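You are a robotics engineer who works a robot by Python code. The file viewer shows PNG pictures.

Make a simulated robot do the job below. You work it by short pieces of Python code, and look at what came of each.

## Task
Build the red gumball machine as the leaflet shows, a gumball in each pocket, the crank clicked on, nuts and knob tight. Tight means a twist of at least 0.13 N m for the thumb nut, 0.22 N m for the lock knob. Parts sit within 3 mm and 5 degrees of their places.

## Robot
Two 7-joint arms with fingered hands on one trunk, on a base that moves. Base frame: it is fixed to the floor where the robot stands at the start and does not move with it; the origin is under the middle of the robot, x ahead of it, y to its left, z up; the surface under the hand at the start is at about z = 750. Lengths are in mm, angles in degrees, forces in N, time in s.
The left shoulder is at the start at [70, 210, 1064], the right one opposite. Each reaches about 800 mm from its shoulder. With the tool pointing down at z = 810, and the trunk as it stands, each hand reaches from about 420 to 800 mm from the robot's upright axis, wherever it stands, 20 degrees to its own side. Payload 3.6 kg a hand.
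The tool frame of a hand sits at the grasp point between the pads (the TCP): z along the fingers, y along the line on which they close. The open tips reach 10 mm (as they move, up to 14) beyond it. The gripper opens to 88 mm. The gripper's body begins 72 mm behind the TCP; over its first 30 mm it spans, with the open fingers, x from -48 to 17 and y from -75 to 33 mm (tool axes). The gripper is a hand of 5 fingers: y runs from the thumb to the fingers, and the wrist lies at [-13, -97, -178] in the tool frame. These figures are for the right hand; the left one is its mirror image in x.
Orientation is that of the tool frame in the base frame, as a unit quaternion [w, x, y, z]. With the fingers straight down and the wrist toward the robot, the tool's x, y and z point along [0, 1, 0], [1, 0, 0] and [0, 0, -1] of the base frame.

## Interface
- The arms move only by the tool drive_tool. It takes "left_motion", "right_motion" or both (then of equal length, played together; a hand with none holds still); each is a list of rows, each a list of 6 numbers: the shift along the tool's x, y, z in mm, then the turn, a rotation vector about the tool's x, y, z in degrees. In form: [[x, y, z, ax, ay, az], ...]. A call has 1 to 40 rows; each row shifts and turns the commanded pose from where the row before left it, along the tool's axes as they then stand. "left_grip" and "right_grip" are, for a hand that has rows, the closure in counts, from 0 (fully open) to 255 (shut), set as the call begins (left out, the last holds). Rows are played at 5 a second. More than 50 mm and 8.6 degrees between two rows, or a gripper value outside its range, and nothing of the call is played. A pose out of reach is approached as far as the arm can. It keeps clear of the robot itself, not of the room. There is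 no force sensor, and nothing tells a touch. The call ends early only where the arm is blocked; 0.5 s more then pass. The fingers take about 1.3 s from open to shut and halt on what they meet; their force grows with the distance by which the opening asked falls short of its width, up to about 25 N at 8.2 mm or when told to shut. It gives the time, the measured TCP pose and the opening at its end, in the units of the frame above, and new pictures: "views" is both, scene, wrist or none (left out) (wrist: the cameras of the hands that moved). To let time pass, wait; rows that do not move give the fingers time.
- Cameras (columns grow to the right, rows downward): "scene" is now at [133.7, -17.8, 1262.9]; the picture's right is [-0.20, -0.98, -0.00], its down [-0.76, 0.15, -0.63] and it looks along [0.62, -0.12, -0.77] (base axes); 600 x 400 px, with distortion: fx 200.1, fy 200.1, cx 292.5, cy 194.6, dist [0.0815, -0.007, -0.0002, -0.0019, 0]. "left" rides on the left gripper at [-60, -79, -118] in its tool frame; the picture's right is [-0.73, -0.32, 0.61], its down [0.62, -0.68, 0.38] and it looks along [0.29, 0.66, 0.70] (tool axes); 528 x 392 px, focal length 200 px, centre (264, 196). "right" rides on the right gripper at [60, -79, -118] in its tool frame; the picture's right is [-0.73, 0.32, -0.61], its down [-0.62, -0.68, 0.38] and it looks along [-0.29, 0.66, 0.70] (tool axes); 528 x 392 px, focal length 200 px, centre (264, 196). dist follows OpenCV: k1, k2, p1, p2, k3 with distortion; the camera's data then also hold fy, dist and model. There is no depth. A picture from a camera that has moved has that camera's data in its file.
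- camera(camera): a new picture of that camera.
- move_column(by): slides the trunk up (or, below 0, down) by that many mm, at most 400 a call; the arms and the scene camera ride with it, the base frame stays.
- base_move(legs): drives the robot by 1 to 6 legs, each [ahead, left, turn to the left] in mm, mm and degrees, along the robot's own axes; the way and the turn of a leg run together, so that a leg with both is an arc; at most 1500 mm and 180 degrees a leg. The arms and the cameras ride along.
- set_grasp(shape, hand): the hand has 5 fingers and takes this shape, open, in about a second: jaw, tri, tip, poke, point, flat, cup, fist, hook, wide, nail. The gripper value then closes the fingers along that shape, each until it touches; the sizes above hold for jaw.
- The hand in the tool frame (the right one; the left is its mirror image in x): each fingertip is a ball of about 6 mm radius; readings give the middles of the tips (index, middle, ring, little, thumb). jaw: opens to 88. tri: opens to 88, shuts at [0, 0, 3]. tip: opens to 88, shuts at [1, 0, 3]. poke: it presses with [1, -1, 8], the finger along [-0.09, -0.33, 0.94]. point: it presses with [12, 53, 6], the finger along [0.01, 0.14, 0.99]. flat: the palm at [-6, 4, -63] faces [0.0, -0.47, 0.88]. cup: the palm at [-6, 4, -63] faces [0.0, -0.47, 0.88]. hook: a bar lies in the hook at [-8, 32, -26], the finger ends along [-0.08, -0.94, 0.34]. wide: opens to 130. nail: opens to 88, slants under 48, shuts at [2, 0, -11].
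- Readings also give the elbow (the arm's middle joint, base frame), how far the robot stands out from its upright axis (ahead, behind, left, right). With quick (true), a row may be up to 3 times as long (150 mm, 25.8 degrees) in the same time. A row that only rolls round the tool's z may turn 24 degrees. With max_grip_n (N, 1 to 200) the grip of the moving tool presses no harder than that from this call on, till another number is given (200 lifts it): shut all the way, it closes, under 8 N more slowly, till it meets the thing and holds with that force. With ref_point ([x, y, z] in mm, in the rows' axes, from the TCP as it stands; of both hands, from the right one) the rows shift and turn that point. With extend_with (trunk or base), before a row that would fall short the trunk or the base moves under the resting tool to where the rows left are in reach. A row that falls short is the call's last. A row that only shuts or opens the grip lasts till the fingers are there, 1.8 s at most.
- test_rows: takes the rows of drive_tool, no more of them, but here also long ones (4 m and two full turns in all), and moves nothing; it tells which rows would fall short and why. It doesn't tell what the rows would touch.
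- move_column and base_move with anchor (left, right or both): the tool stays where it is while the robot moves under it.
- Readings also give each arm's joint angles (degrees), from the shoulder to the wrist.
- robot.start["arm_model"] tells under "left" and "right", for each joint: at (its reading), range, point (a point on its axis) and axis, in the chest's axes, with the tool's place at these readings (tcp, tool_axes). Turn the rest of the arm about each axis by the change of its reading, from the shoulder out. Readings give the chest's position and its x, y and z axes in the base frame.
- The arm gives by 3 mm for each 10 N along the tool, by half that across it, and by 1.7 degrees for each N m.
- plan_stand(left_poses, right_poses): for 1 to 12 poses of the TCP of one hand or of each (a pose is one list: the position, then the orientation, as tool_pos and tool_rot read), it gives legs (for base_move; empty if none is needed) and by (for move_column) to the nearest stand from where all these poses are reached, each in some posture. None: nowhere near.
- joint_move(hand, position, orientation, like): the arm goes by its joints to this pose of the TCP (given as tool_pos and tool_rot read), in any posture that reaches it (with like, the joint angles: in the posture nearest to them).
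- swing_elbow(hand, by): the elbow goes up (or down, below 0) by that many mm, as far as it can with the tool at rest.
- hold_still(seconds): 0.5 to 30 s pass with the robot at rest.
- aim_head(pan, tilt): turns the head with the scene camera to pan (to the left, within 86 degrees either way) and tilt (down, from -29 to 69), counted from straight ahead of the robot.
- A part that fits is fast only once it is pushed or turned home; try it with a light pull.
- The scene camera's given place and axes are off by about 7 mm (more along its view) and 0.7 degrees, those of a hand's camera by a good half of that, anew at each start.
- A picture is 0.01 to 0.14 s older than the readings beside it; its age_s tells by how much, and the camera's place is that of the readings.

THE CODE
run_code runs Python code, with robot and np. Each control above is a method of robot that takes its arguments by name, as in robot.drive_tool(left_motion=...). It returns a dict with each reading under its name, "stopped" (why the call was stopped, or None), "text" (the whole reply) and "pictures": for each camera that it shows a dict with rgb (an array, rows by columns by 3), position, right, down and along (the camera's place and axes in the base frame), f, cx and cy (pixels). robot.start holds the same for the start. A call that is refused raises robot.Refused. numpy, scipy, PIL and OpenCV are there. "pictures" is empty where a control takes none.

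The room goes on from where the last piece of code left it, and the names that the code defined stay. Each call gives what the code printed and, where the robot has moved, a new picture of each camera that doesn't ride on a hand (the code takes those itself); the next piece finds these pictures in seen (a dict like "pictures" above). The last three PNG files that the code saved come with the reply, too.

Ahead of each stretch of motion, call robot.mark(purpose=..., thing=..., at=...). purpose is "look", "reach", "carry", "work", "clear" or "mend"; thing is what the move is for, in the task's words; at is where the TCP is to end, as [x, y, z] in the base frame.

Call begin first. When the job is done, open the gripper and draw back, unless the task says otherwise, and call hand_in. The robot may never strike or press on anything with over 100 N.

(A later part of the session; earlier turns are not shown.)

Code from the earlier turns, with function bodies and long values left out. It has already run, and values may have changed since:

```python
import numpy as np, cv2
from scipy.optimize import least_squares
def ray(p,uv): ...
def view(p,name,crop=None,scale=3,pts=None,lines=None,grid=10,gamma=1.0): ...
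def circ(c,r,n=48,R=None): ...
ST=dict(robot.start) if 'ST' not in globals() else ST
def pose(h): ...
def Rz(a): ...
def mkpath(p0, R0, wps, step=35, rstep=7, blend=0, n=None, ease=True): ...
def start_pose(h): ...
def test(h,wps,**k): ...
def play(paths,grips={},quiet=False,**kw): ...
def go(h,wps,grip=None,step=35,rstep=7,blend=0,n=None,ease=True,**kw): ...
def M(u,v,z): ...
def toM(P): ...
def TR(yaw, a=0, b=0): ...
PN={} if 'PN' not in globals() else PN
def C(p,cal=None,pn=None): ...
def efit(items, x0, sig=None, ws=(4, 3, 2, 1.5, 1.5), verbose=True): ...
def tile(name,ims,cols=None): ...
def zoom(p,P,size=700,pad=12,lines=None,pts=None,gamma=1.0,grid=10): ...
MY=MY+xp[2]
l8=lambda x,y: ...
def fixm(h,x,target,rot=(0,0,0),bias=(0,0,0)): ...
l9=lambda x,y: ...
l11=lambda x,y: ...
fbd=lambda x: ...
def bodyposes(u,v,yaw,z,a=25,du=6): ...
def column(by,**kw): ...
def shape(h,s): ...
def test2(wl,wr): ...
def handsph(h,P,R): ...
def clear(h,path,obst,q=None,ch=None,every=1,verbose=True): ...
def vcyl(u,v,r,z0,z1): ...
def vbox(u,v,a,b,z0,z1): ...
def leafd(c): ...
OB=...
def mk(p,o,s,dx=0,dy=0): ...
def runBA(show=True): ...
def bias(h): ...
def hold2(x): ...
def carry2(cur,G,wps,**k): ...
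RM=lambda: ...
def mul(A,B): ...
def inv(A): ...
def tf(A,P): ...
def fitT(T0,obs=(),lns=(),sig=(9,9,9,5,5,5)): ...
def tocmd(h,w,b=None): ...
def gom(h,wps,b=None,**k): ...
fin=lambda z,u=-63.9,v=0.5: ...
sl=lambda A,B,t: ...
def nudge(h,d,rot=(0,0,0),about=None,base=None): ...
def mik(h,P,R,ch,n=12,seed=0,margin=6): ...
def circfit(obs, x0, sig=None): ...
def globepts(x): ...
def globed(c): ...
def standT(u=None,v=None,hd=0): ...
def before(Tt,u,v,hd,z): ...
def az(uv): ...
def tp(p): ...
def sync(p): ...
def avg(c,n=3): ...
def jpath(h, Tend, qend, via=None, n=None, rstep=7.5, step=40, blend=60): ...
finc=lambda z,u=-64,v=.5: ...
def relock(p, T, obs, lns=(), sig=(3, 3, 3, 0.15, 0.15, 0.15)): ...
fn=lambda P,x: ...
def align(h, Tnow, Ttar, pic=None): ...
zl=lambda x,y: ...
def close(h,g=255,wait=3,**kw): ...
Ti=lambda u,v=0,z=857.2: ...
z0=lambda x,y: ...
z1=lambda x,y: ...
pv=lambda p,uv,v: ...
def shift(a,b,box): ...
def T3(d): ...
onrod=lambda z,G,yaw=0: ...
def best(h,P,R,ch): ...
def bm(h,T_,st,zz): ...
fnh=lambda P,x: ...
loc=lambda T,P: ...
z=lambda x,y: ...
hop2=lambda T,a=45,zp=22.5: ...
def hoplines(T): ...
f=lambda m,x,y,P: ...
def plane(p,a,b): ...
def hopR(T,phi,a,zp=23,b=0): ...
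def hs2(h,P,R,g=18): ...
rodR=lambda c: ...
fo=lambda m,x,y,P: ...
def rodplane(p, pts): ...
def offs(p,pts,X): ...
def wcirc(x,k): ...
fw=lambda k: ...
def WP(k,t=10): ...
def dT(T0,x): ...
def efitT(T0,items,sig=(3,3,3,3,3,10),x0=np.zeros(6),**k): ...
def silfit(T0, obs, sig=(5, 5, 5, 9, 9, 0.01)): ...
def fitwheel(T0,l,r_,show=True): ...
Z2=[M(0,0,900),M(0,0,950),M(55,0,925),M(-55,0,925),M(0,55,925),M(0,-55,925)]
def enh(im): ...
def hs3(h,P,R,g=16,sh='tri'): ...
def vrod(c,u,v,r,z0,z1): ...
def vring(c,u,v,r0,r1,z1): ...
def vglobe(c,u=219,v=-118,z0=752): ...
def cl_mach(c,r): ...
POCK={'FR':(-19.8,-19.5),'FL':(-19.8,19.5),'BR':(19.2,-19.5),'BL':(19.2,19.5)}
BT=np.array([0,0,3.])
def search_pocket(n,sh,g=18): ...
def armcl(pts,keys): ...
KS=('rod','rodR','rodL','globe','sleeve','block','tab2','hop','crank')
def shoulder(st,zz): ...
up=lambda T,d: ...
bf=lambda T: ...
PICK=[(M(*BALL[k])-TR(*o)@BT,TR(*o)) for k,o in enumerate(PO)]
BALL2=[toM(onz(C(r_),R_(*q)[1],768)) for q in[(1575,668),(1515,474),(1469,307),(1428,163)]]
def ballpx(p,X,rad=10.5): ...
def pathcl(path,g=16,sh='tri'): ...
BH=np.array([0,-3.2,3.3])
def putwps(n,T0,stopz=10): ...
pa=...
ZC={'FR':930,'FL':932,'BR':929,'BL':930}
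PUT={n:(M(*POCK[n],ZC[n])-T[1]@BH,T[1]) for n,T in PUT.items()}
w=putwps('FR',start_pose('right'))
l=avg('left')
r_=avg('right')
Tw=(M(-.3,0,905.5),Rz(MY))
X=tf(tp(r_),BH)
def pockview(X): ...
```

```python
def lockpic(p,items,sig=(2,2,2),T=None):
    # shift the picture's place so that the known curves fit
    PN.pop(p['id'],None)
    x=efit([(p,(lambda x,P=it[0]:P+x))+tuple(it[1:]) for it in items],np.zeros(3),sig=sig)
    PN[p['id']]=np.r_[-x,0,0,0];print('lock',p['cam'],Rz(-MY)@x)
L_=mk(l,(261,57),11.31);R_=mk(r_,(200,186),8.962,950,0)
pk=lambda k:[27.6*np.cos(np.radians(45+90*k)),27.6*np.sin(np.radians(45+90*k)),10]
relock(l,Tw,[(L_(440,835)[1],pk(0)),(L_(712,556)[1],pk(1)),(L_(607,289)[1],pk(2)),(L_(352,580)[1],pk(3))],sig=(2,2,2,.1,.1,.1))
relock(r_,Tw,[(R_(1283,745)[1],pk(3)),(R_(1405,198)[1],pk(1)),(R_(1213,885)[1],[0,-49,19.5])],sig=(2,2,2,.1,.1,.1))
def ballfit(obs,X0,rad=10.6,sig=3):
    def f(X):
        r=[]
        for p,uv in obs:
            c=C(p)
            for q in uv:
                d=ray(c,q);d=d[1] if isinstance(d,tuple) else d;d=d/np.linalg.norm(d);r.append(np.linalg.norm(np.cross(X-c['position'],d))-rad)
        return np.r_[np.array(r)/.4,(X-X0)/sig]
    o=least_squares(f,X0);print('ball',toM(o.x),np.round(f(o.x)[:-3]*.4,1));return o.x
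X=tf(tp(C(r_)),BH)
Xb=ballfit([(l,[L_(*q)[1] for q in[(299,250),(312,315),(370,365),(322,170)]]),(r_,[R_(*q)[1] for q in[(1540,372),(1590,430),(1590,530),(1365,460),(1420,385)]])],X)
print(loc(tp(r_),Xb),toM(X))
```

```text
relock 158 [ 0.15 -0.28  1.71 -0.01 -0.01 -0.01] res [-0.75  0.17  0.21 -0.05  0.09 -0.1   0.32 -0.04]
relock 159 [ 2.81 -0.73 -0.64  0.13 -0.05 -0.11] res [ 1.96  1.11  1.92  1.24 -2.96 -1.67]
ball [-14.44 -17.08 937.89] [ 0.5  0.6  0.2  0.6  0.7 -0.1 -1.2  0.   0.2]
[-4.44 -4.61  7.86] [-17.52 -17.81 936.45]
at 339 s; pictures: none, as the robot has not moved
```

```python
go('right',[nudge('right',[-4,-2,-8])+(4,)])
l=avg('left');r_=avg('right');print(l['id'],r_['id'],ST['right_fingertips'])
PN[l['id']]=PN[158];PN[r_['id']]=PN[159]
X=Xb+Rz(MY)@[-4.5,-2,-8]
pockview(X)
```

```text
right pos [361.  -23.2 934.2] gap 11.8 q [97.5, 12.5, -93.5, 128.7, 44.4, -68.5, 27.4] elb [413.1, -384.7, 1113.1] chestz 1073.2 t 339.7
   meas-cmd [ 1.57  0.11 -0.4 ] rot [-0.22 -0.01 -0.03]
160 161 [[8.3, 9.2, 3.9], [-8.3, 10.7, 2.8], [-21.5, -2.9, -55.4], [-30.7, -3.7, -59.4], [0.2, -17.3, 3.1]]
zoom 160 left origin (263, 58) scale 11.31
zoom 161 right origin (210, 183) scale 8.962
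at 340 s; pictures: scene, a.png
```

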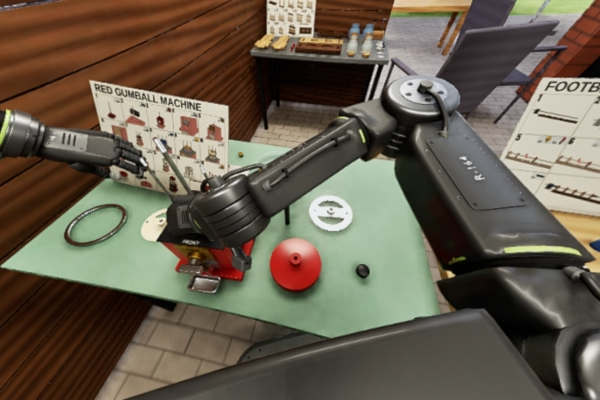

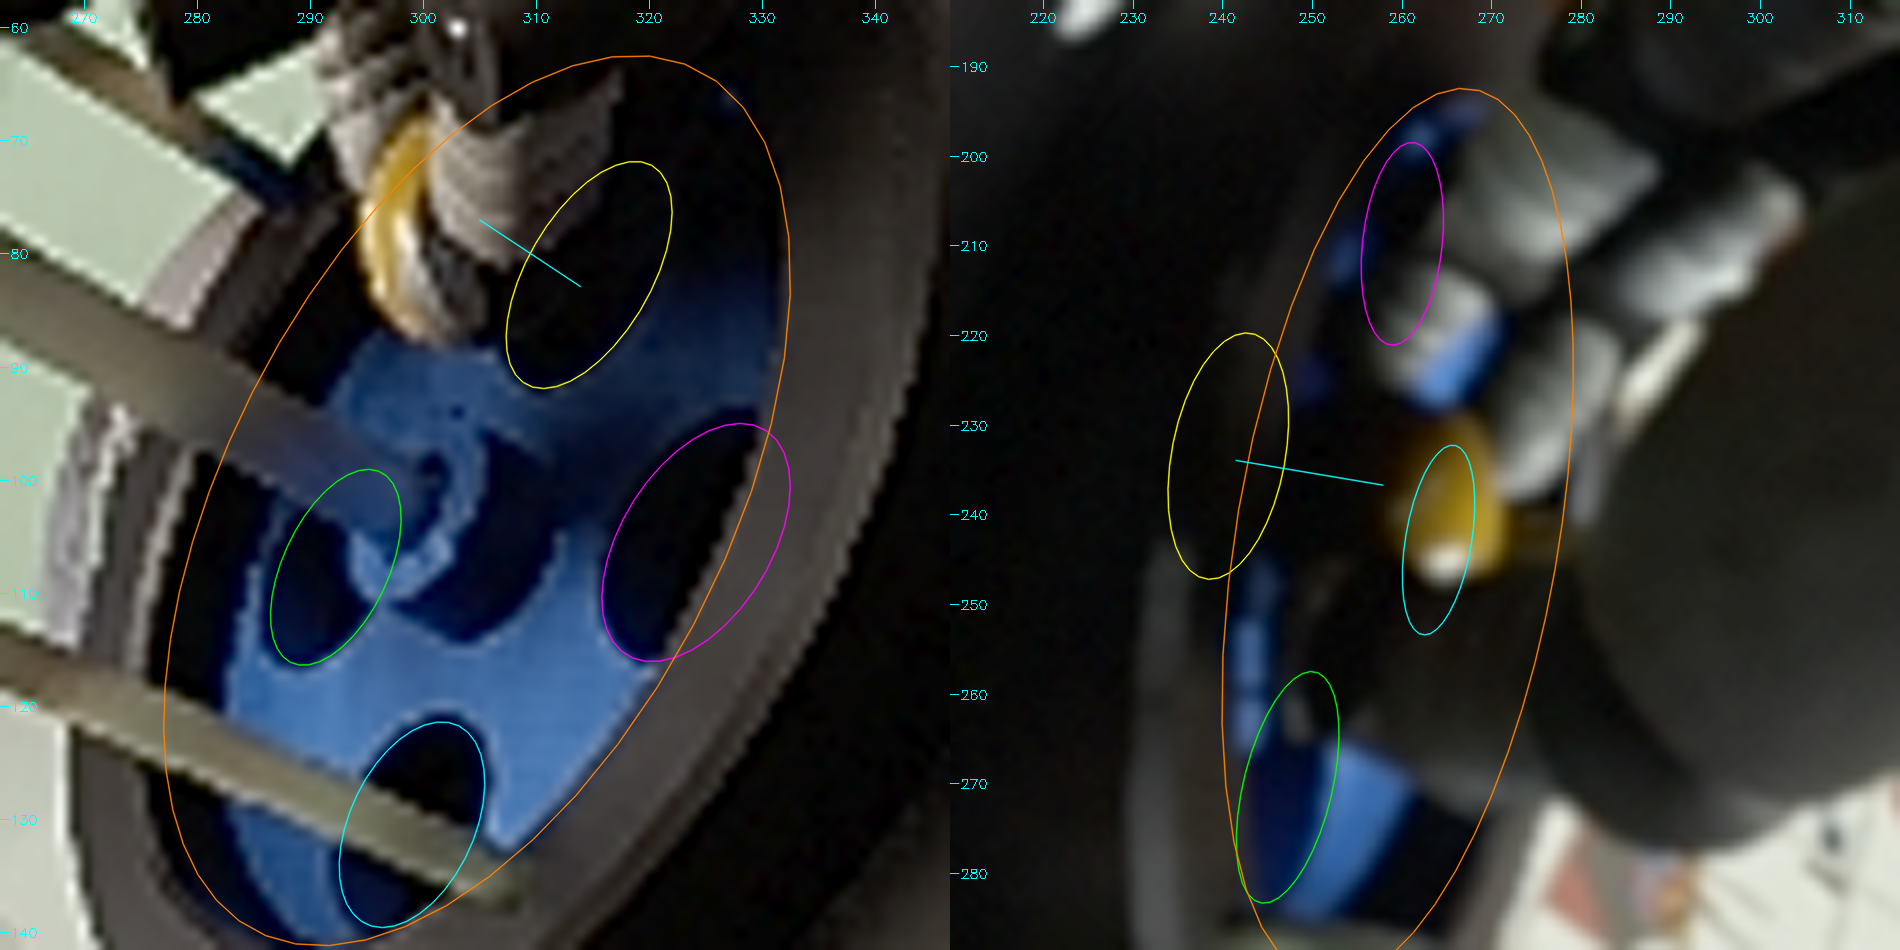

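```python
go('right',[nudge('right',[-0.3,0,-2.5])+(3,)],quiet=True)
robot.mark(purpose='clear',thing='gumball',at=[float(x) for x in PUT['FR'][0]+Rz(MY)@[-40,-15,38]])
play({'right':[start_pose('right')]*2},{'right':176})
l=avg('left');r_=avg('right');print(l['id'],r_['id'],ST['right_fingertips'])
PN[l['id']]=PN[158];PN[r_['id']]=PN[159]
pockview(M(*POCK['FR'],916))
```

```text
right pos [360.7 -22.4 933.1] gap 23.7 q [97.2, 12.4, -93.7, 128.8, 43.8, -68.5, 27.6] elb [416.0, -387.1, 1109.4] chestz 1073.2 t 342.1
   meas-cmd [1.57 0.85 1.  ] rot [-0.23  0.21 -0.03]
162 163 [[6.1, 18.9, 2.5], [-7.4, 14.2, 1.7], [-20.9, -5.8, -48.7], [-31.1, -6.9, -55.0], [-0.2, -10.9, 0.8]]
zoom 162 left origin (263, 58) scale 11.31
zoom 163 right origin (212, 184) scale 8.796
at 344 s; pictures: scene, a.png
```

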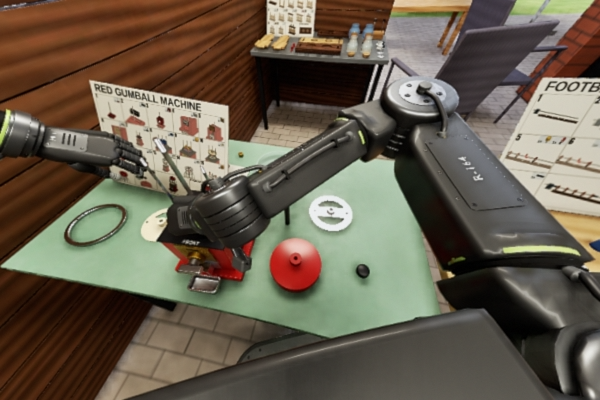

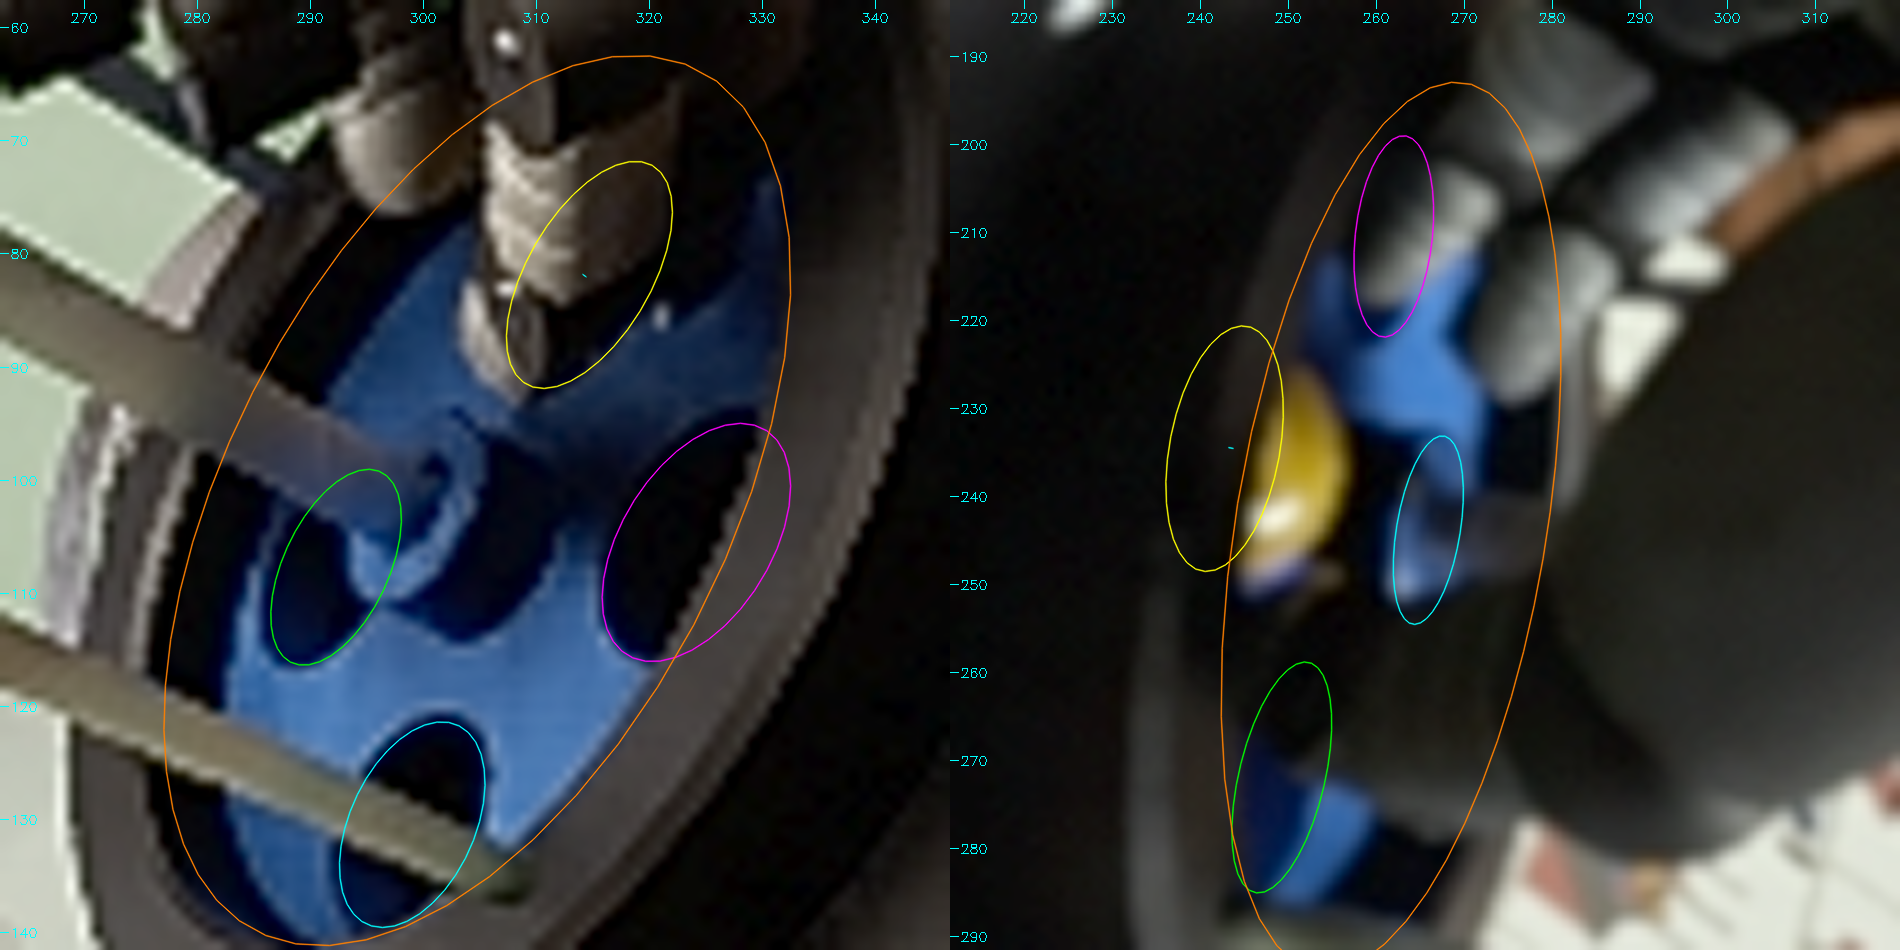

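```python
def backwps(n,k):
    p0,R0=start_pose('right');R=PICK[k][1];P=M(*BALL2[k])-R@BT+[0,0,1]+Rz(MY)@[-.8,-.8,0]
    w=putwps(n,(P,R));w=w[::-1][1:]
    sp=[x[2] for x in w];w=[(x[0],x[1],s) for x,s in zip(w,[14]+sp[:-1])]
    return [(p0+[0,0,10],R0,8)]+w+[(P,R,10)]
w=backwps('FR',1);pa=mkpath(*start_pose('right'),w,blend=40,rstep=8)
pathcl(pa[1:],20);clear('right',pa,{k:OB[k] for k in('globe','sleeve','block','tab2')});t=test('right',pa).split('right fingertips')[0];print(t)
assert t.startswith('every')
play({'right':pa[:7]},quiet=True) if False else None
robot.mark(purpose='reach',thing='gumball',at=[float(x) for x in w[-1][0]])
play({'right':pa},{'right':172})
l=avg('left');r_=avg('right');print(l['id'],r_['id'],ST['right_fingertips'],toM(ST['right_elbow']))
PN[l['id']]=PN[158]
tile('a.png',[view(C(r_),None,(200,180,310,290),8,gamma=.8,pts=[tf(tp(r_),BT)]),zoom(l,Z2,880,6,gamma=.7)])
```

```text
24 {'rod': (16, 0), 'rodL': (46, 0), 'rodR': (15, 0), 'cup': (6, 0), 'left': (115, 0), 'globe': (29, 18), 'sleeve': (70, 12), 'hop': (28, 0)}
right rows 25 ikerr 0.3 {'globe': (29, 18, 'hand0'), 'sleeve': (72, 13, 'hand0'), 'block': (96, 18, 'fore'), 'tab2': (117, 24, 'fore')} q [ 66  39 -78  62 109 -39  -5]
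every row is in reach

right pos [ 674.3 -262.4  771.3] gap 29.5 q [66.0, 38.9, -76.9, 62.6, 107.7, -39.2, -4.3] elb [371.1, -527.0, 975.4] chestz 1077.8 t 349.6
   meas-cmd [ 0.13 -0.08 -0.29] rot [-0.09 -0.02 -0.06]
164 165 [[8.2, 19.9, 3.2], [-8.3, 20.6, 3.7], [-21.5, -6.0, -47.2], [-31.1, -5.9, -52.3], [-0.4, -20.6, 1.2]] [  77.83 -511.95  975.4 ]
zoom 164 left origin (259, 54) scale 9.565
at 350 s; pictures: scene, a.png
```

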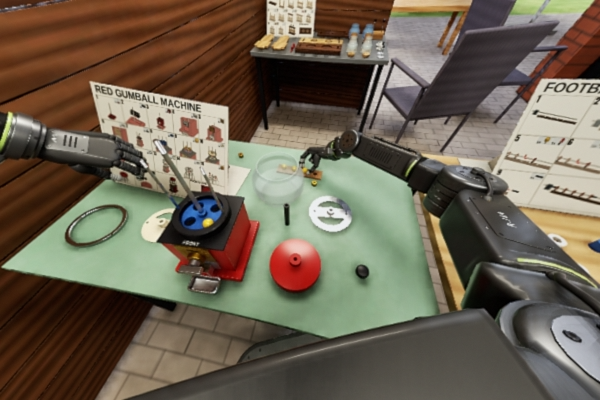

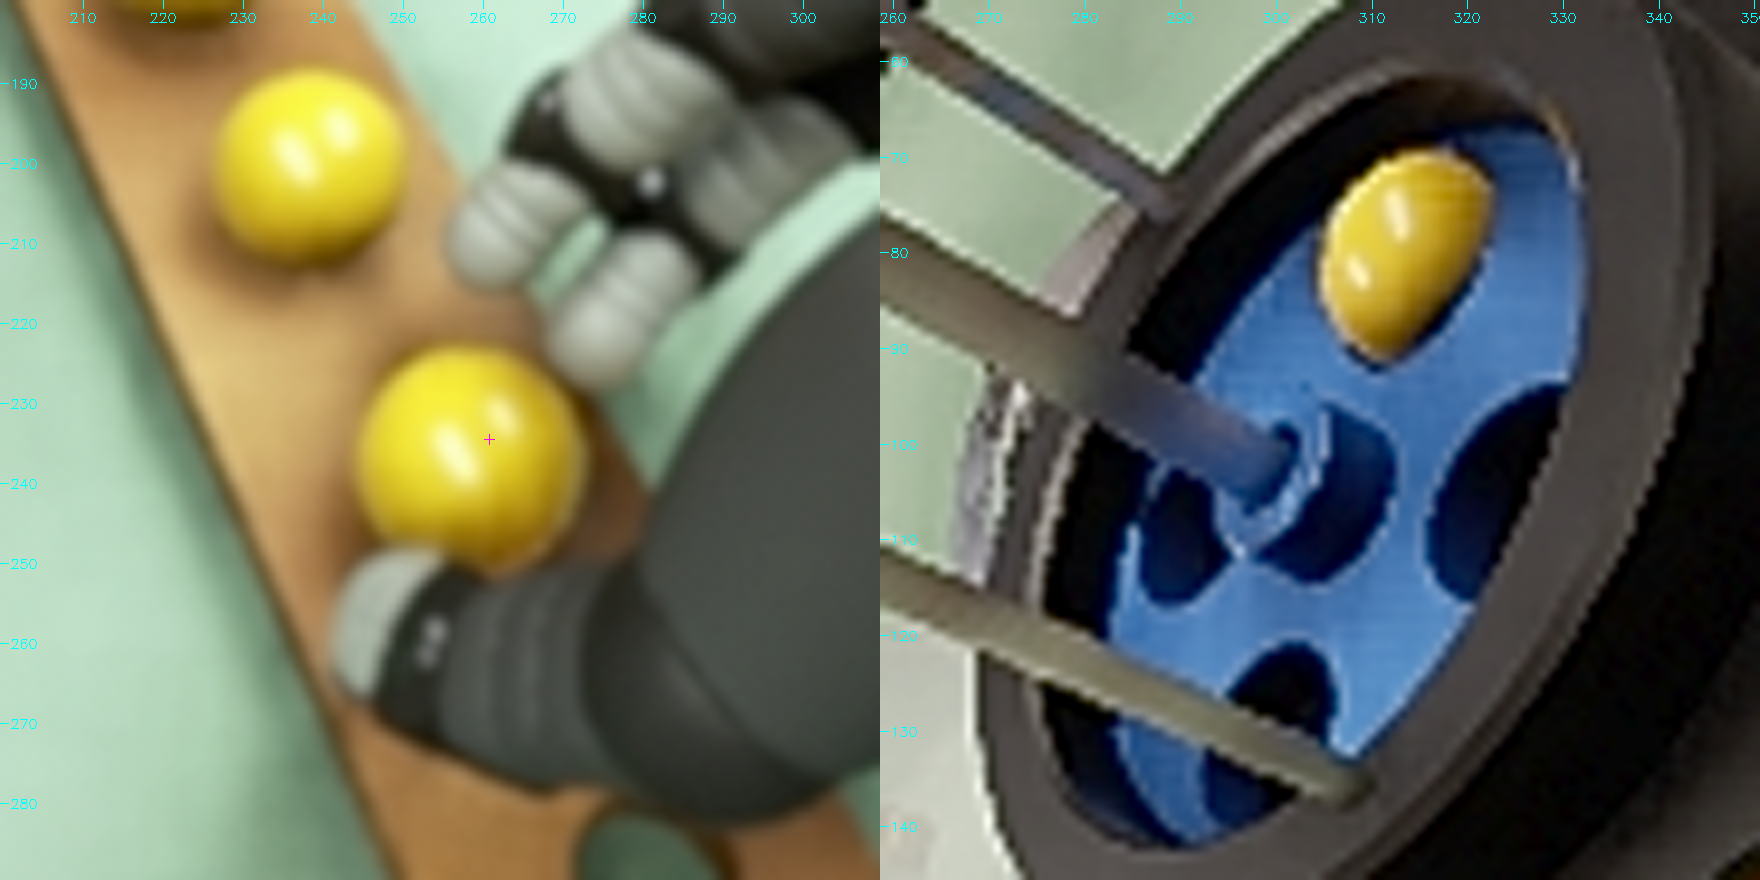

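```python
close('right',wait=1)
r_=avg('right');print(ballpx(r_,tf(tp(r_),BH)))
n='FL';PUT[n]=(PUT[n][0]+Rz(MY)@[-2.5,-1,0],PUT[n][1])
robot.mark(purpose='carry',thing='gumball',at=[float(x) for x in PUT[n][0]])
w=putwps(n,start_pose('right'));pa=mkpath(*start_pose('right'),w,blend=45,rstep=8)
pathcl(pa);t=test('right',pa).split('right fingertips')[0];print(t);assert t.startswith('every')
play({'right':pa})
l=avg('left');r_=avg('right');print(l['id'],r_['id'],ST['right_fingertips'])
PN[l['id']]=PN[158];X=tf(tp(r_),BH);print('ball',toM(X));pockview(X)
```

```text
right pos [ 674.4 -262.3  771.3] gap 14.4 q [65.9, 38.8, -76.9, 62.5, 107.6, -39.2, -4.3] elb [371.8, -529.8, 977.2] chestz 1077.8 t 352.0
   meas-cmd [ 0.23  0.02 -0.29] rot [-0.15 -0.11 -0.08]
[[8.0, 11.2, 2.8], [-7.5, 12.0, 2.8], [-21.2, -5.1, -52.3], [-30.8, -5.0, -58.2], [-0.4, -15.4, 1.9]]
(array([259.  , 237.95]), array([254.2 , 233.07]), np.float64(13.96681021317541), np.float64(13.267455184007076))
25 {'rod': (15, 24), 'rodL': (12, 24), 'rodR': (22, 15), 'cup': (10, 24), 'left': (77, 24), 'globe': (30, 3), 'sleeve': (71, 10), 'hop': (30, 24)}
every row is in reach

right pos [370.3  17.9 943.9] gap 13.4 q [110.0, -4.4, -102.2, 119.1, 41.5, -81.0, 67.2] elb [383.5, -302.5, 1177.2] chestz 1076.6 t 357.3
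   meas-cmd [ 0.48  1.97 -1.36] rot [-0.13 -0.11  0.04]
167 168 [[7.2, 11.4, 3.3], [-7.7, 11.2, 3.1], [-21.5, -4.1, -55.1], [-31.3, -3.7, -59.1], [0.9, -14.9, 3.5]]
ball [-21.7   21.54 940.81]
zoom 167 left origin (261, 59) scale 11.31
zoom 168 right origin (173, 215) scale 6.507
at 357 s; pictures: scene, a.png
```

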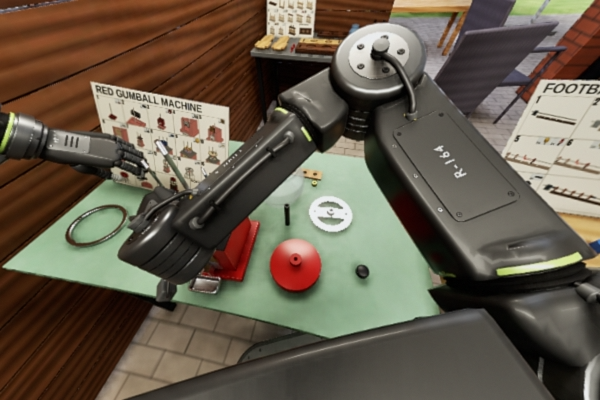

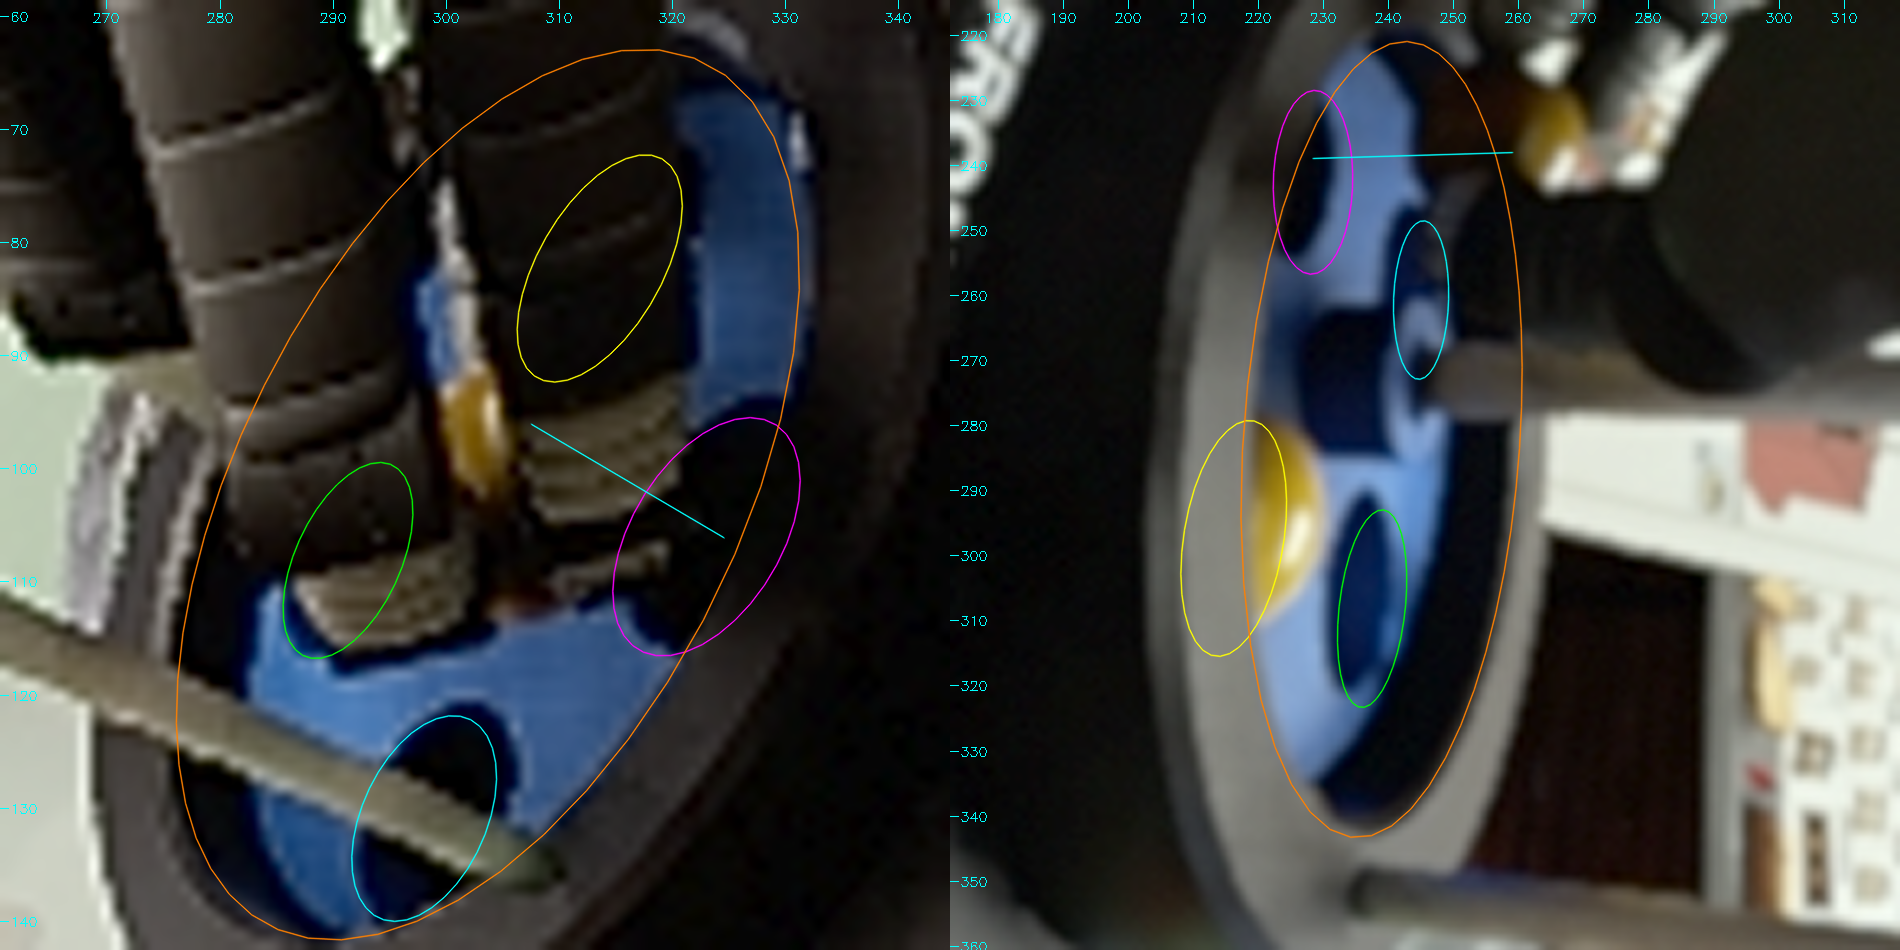

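```python
go('right',[nudge('right',[-1,0,-7.5])+(4,)])
robot.mark(purpose='clear',thing='gumball',at=[float(x) for x in PUT['FL'][0]+Rz(MY)@[-45,-10,38]])
play({'right':[start_pose('right')]*2},{'right':172})
l=avg('left');r_=avg('right');print(l['id'],r_['id'],ST['right_fingertips'])
PN[l['id']]=PN[158];pockview(M(*POCK['FL'],916))
```

```text
right pos [369.6  17.4 938.7] gap 13.3 q [109.1, -4.8, -103.0, 119.2, 40.3, -81.4, 67.9] elb [390.2, -298.4, 1171.9] chestz 1076.7 t 358.4
   meas-cmd [0.76 1.28 0.94] rot [-0.13 -0.11  0.04]
right pos [368.9  18.7 937.4] gap 31.6 q [109.0, -4.8, -103.1, 119.3, 40.2, -81.4, 68.0] elb [390.2, -298.4, 1171.9] chestz 1076.6 t 360.3
   meas-cmd [ 0.06  2.58 -0.36] rot [-0.13 -0.11  0.04]
169 170 [[8.1, 25.3, 2.8], [-8.4, 20.6, 2.8], [-21.1, -4.6, -47.0], [-31.1, -7.2, -53.0], [0.0, -20.3, 3.9]]
zoom 169 left origin (262, 60) scale 11.31
zoom 170 right origin (183, 214) scale 6.507
at 360 s; pictures: scene, a.png
```

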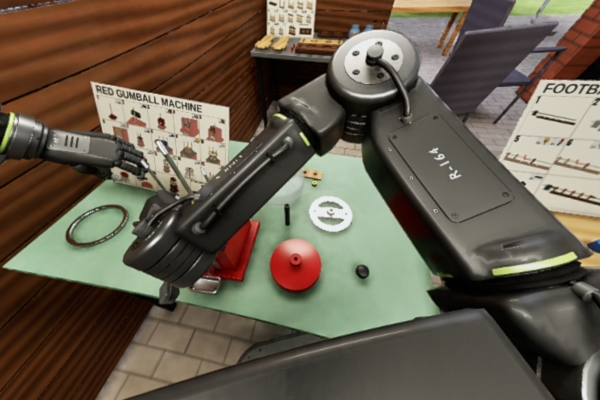

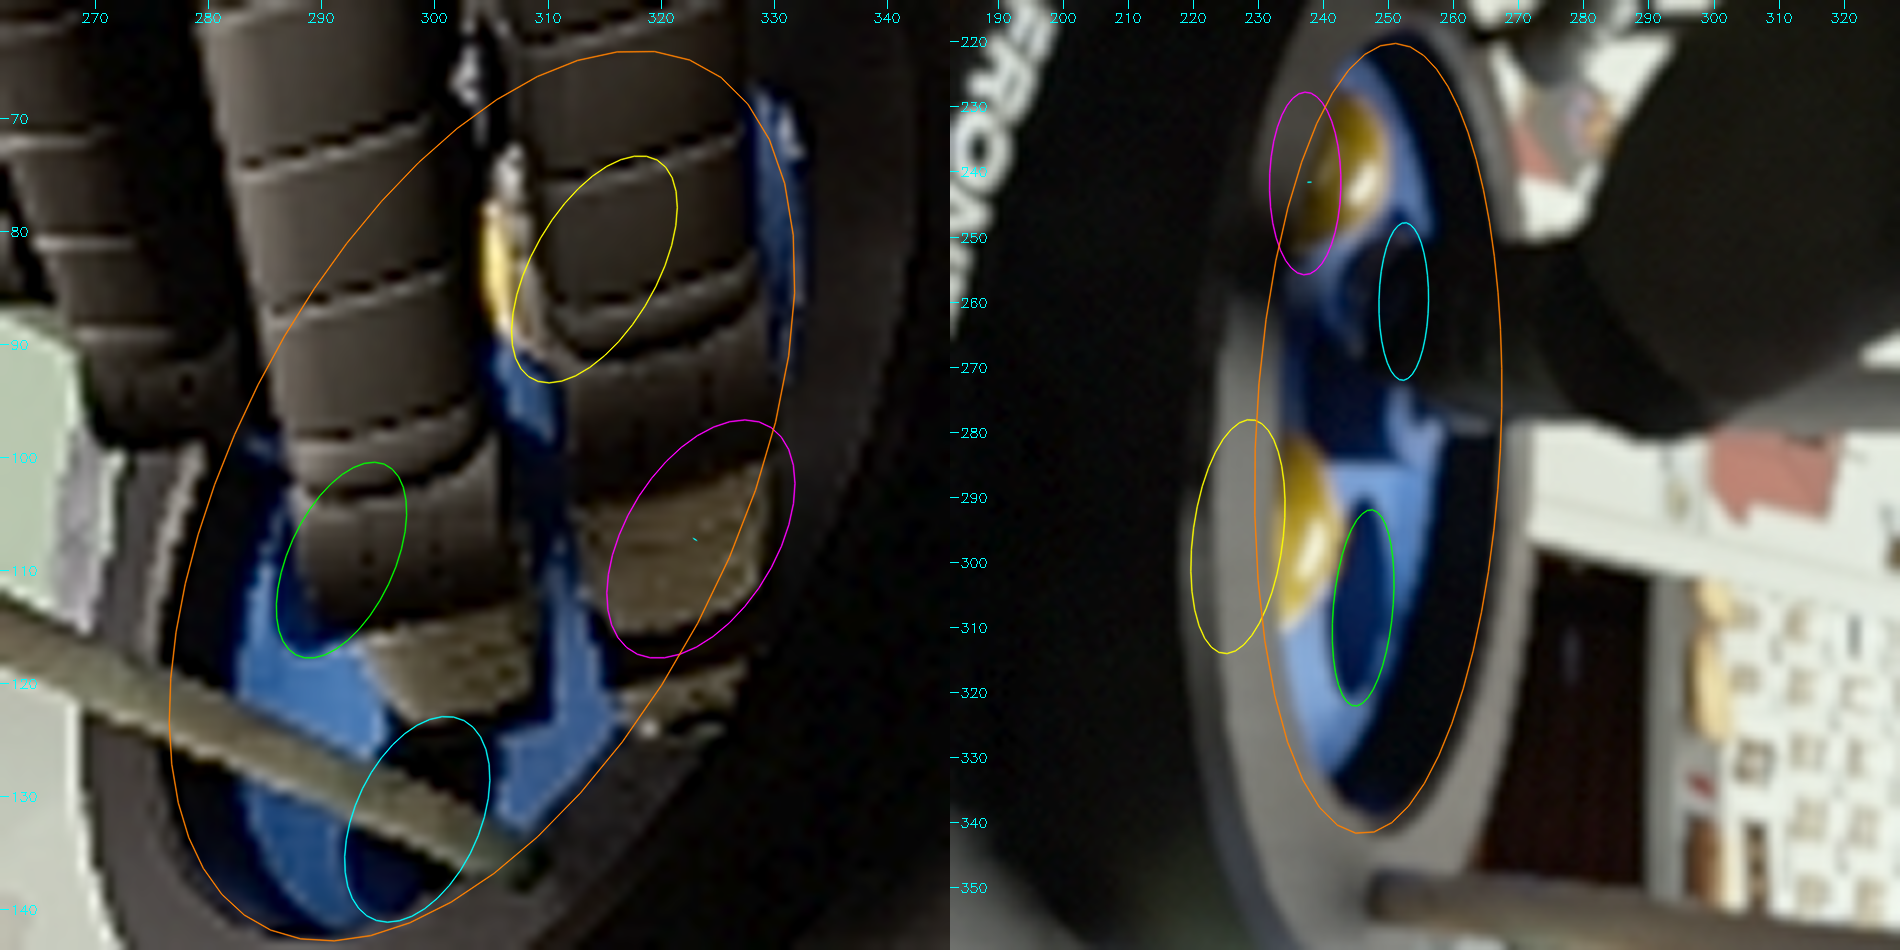

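```python
w=backwps('FL',2)
# keep right of the globe, then slide in along the strip
P,R=w[-1][:2];w=w[:-3]+[(M(250,-290,890),TR(55,28,-5),42),(P+Rz(MY)@[6,-12,38],R,34),(P,R,10)]
pa=mkpath(*start_pose('right'),w,blend=35,rstep=8)
pathcl(pa[1:],21);clear('right',pa,{k:OB[k] for k in('globe','sleeve','block','tab2')});t=test('right',pa).split('right fingertips')[0];print(t)
assert t.startswith('every')
robot.mark(purpose='reach',thing='gumball',at=[float(x) for x in w[-1][0]])
play({'right':pa},{'right':172})
l=avg('left');r_=avg('right');print(l['id'],r_['id'],ST['right_fingertips'],toM(ST['right_elbow']))
PN[l['id']]=PN[158]
tile('a.png',[view(C(r_),None,(200,180,310,290),8,gamma=.8,pts=[tf(tp(r_),BT)]),zoom(l,Z2,880,6,gamma=.7)])
```

```text
29 {'rod': (18, 0), 'rodL': (10, 0), 'rodR': (23, 8), 'cup': (12, 0), 'left': (74, 0), 'globe': (26, 26), 'sleeve': (70, 13), 'hop': (33, 0)}
right rows 30 ikerr 0.2 {'globe': (17, 27, 'hand3'), 'sleeve': (73, 14, 'hand1'), 'block': (109, 22, 'fore'), 'tab2': (122, 29, 'fore')} q [ 67  36 -86  58 135 -28 -21]
every row is in reach

right pos [ 684.6 -226.2  771. ] gap 28.0 q [66.5, 36.1, -83.1, 59.6, 128.7, -28.4, -16.4] elb [377.6, -514.7, 970.6] chestz 1073.3 t 366.9
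   meas-cmd [ 0.19 -1.62 -0.31] rot [-0.17  0.14 -0.03]
171 172 [[7.3, 19.8, 3.9], [-8.4, 20.6, 2.8], [-21.1, -5.5, -45.8], [-31.5, -6.8, -52.2], [1.3, -21.3, 3.3]] [  81.94 -498.66  970.6 ]
zoom 171 left origin (259, 55) scale 9.565
at 367 s; pictures: scene, a.png
```

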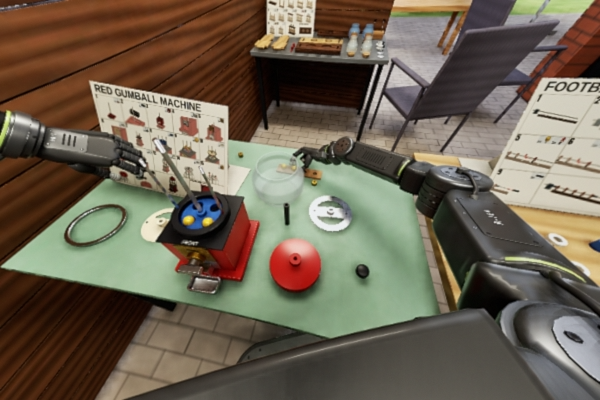

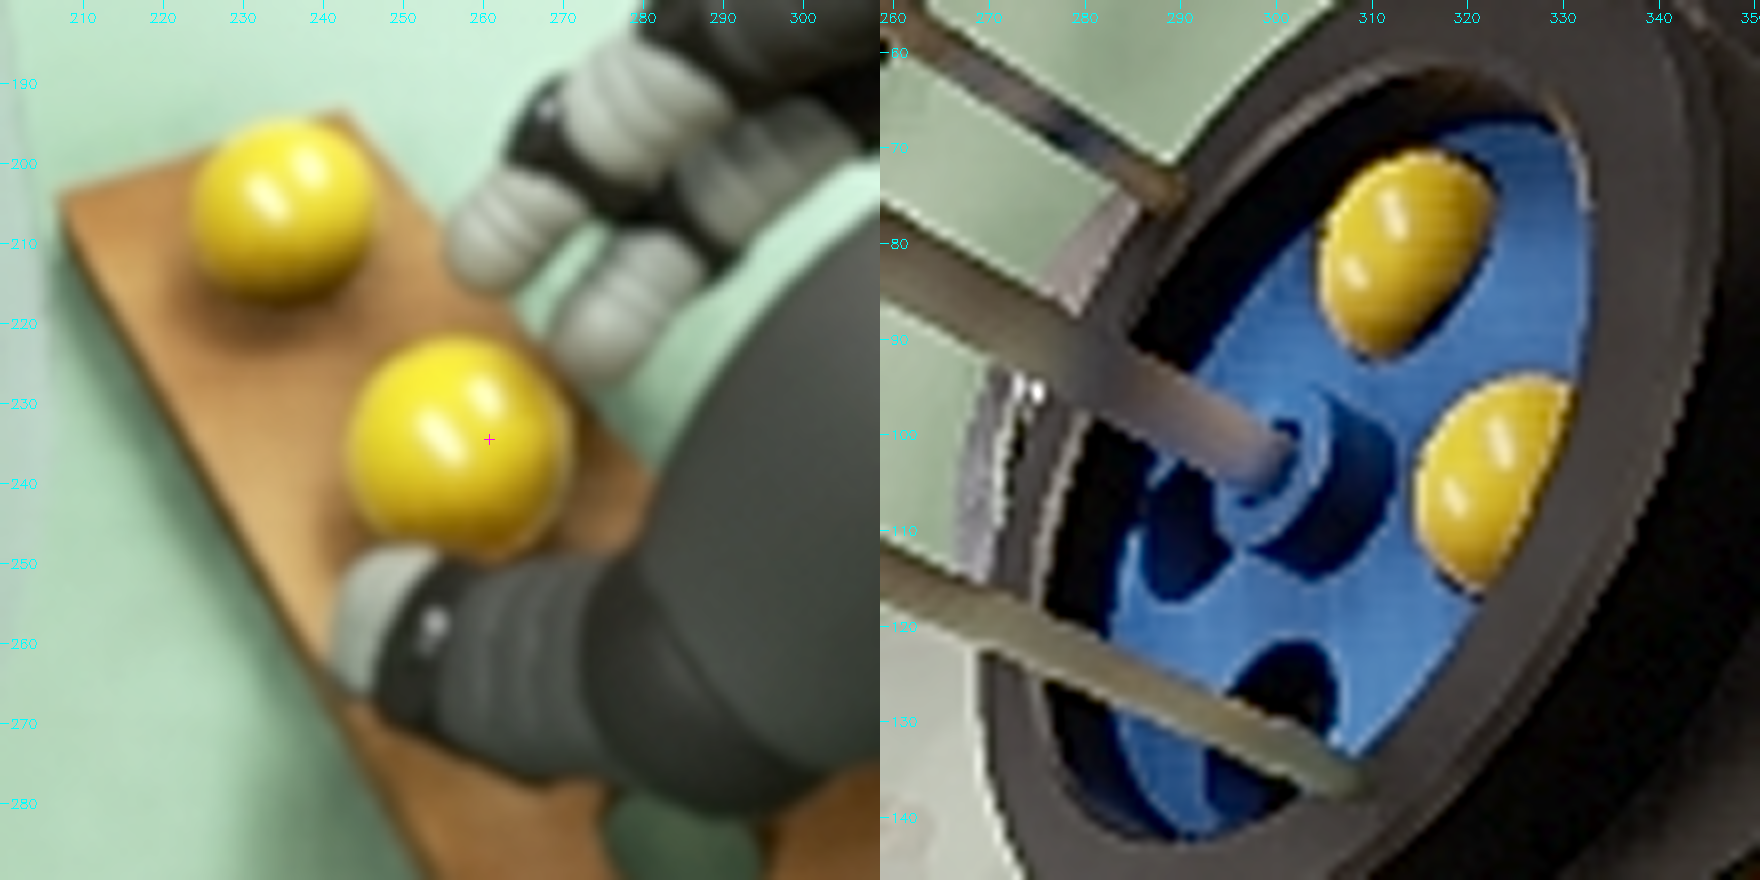

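```python
T=nudge('right',[-1.3,1.4,0]);play({'right':[T,T]},quiet=True)
close('right',wait=1)
r_=avg('right');print(ballpx(r_,tf(tp(r_),BH)))
def putB(n,T0,stopz=10):
    P,R=PUT[n];p0,R0=T0;u0,v0,_=toM(p0)
    return [(p0+[0,0,25],R0,14),(M(u0+4,v0-4,915),sl(R0,R,.2),30),(M(120,-30 if n=='BL' else -55,975),R,42),(P+Rz(MY)@[24,0,32],R,26),(P+[0,0,stopz],R,12)]
n='BL';BH=np.array([0,-2.2,3.3]);PUT[n]=(M(*POCK[n],ZC[n])-PUT[n][1]@BH+Rz(MY)@[-1,-1,0],PUT[n][1])
w=putB(n,start_pose('right'));pa=mkpath(*start_pose('right'),w,blend=30,rstep=8)
pathcl(pa);clear('right',pa,{k:OB[k] for k in('globe','sleeve','block','tab2','leaf')});t=test('right',pa).split('right fingertips')[0];print(t)
```

```text
right pos [ 683.5 -223.4  770.9] gap 16.1 q [66.5, 36.1, -83.3, 59.9, 128.5, -28.0, -16.0] elb [377.6, -514.7, 970.6] chestz 1073.3 t 370.3
   meas-cmd [ 0.11 -0.43 -0.41] rot [-0.17  0.14 -0.03]
[[7.8, 12.4, 3.5], [-7.1, 13.2, 2.5], [-20.6, -5.7, -54.0], [-31.1, -4.6, -58.9], [-0.7, -15.3, 1.8]]
(array([259.  , 237.95]), array([254.4, 232.5]), np.float64(13.96681021317541), np.float64(13.171138446245484))
20 {'rod': (10, 19), 'rodL': (8, 19), 'rodR': (12, 19), 'cup': (10, 19), 'left': (53, 18), 'globe': (18, 2), 'sleeve': (140, 10), 'hop': (28, 19)}
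right rows 20 ikerr 0.1 {'globe': (9, 2, 'hand3'), 'sleeve': (127, 10, 'hand3'), 'block': (111, 0, 'fore'), 'tab2': (116, 0, 'fore'), 'leaf': (51, 10, 'hand1')} q [ 98  19 -96 100 106 -35   7]
every row is in reach
at 370 s; pictures: scene
```

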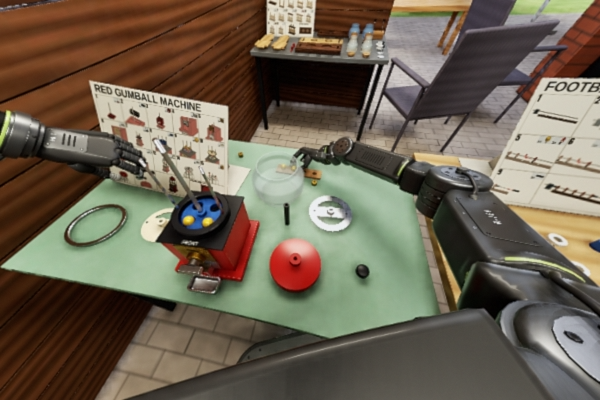

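```python
robot.mark(purpose='carry',thing='gumball',at=[float(x) for x in PUT[n][0]])
p0,R0=start_pose('right');w[0]=(p0+Rz(MY)@[4,-3,25],R0,14);w[1]=(w[1][0]+Rz(MY)@[8,-4,5],)+w[1][1:]
go('right',w,blend=30,rstep=8)
l=avg('left');r_=avg('right');print(l['id'],r_['id'],ST['right_fingertips'])
PN[l['id']]=PN[158];X=tf(tp(r_),BH);print('ball',toM(X));pockview(X)
```

```text
right pos [411.8   7.7 942.3] gap 14.8 q [97.6, 18.6, -96.2, 99.6, 105.1, -35.2, 7.0] elb [414.9, -419.9, 1109.6] chestz 1074.4 t 374.9
   meas-cmd [ 0.25  1.   -1.28] rot [-0.17  0.02  0.06]
174 175 [[7.3, 11.8, 3.5], [-7.1, 12.4, 2.6], [-21.0, -3.7, -55.5], [-31.1, -4.6, -58.9], [0.8, -14.9, 1.1]]
ball [ 18.42  20.12 938.75]
zoom 174 left origin (261, 59) scale 11.31
zoom 175 right origin (153, 204) scale 7.197
at 375 s; pictures: scene, a.png
```

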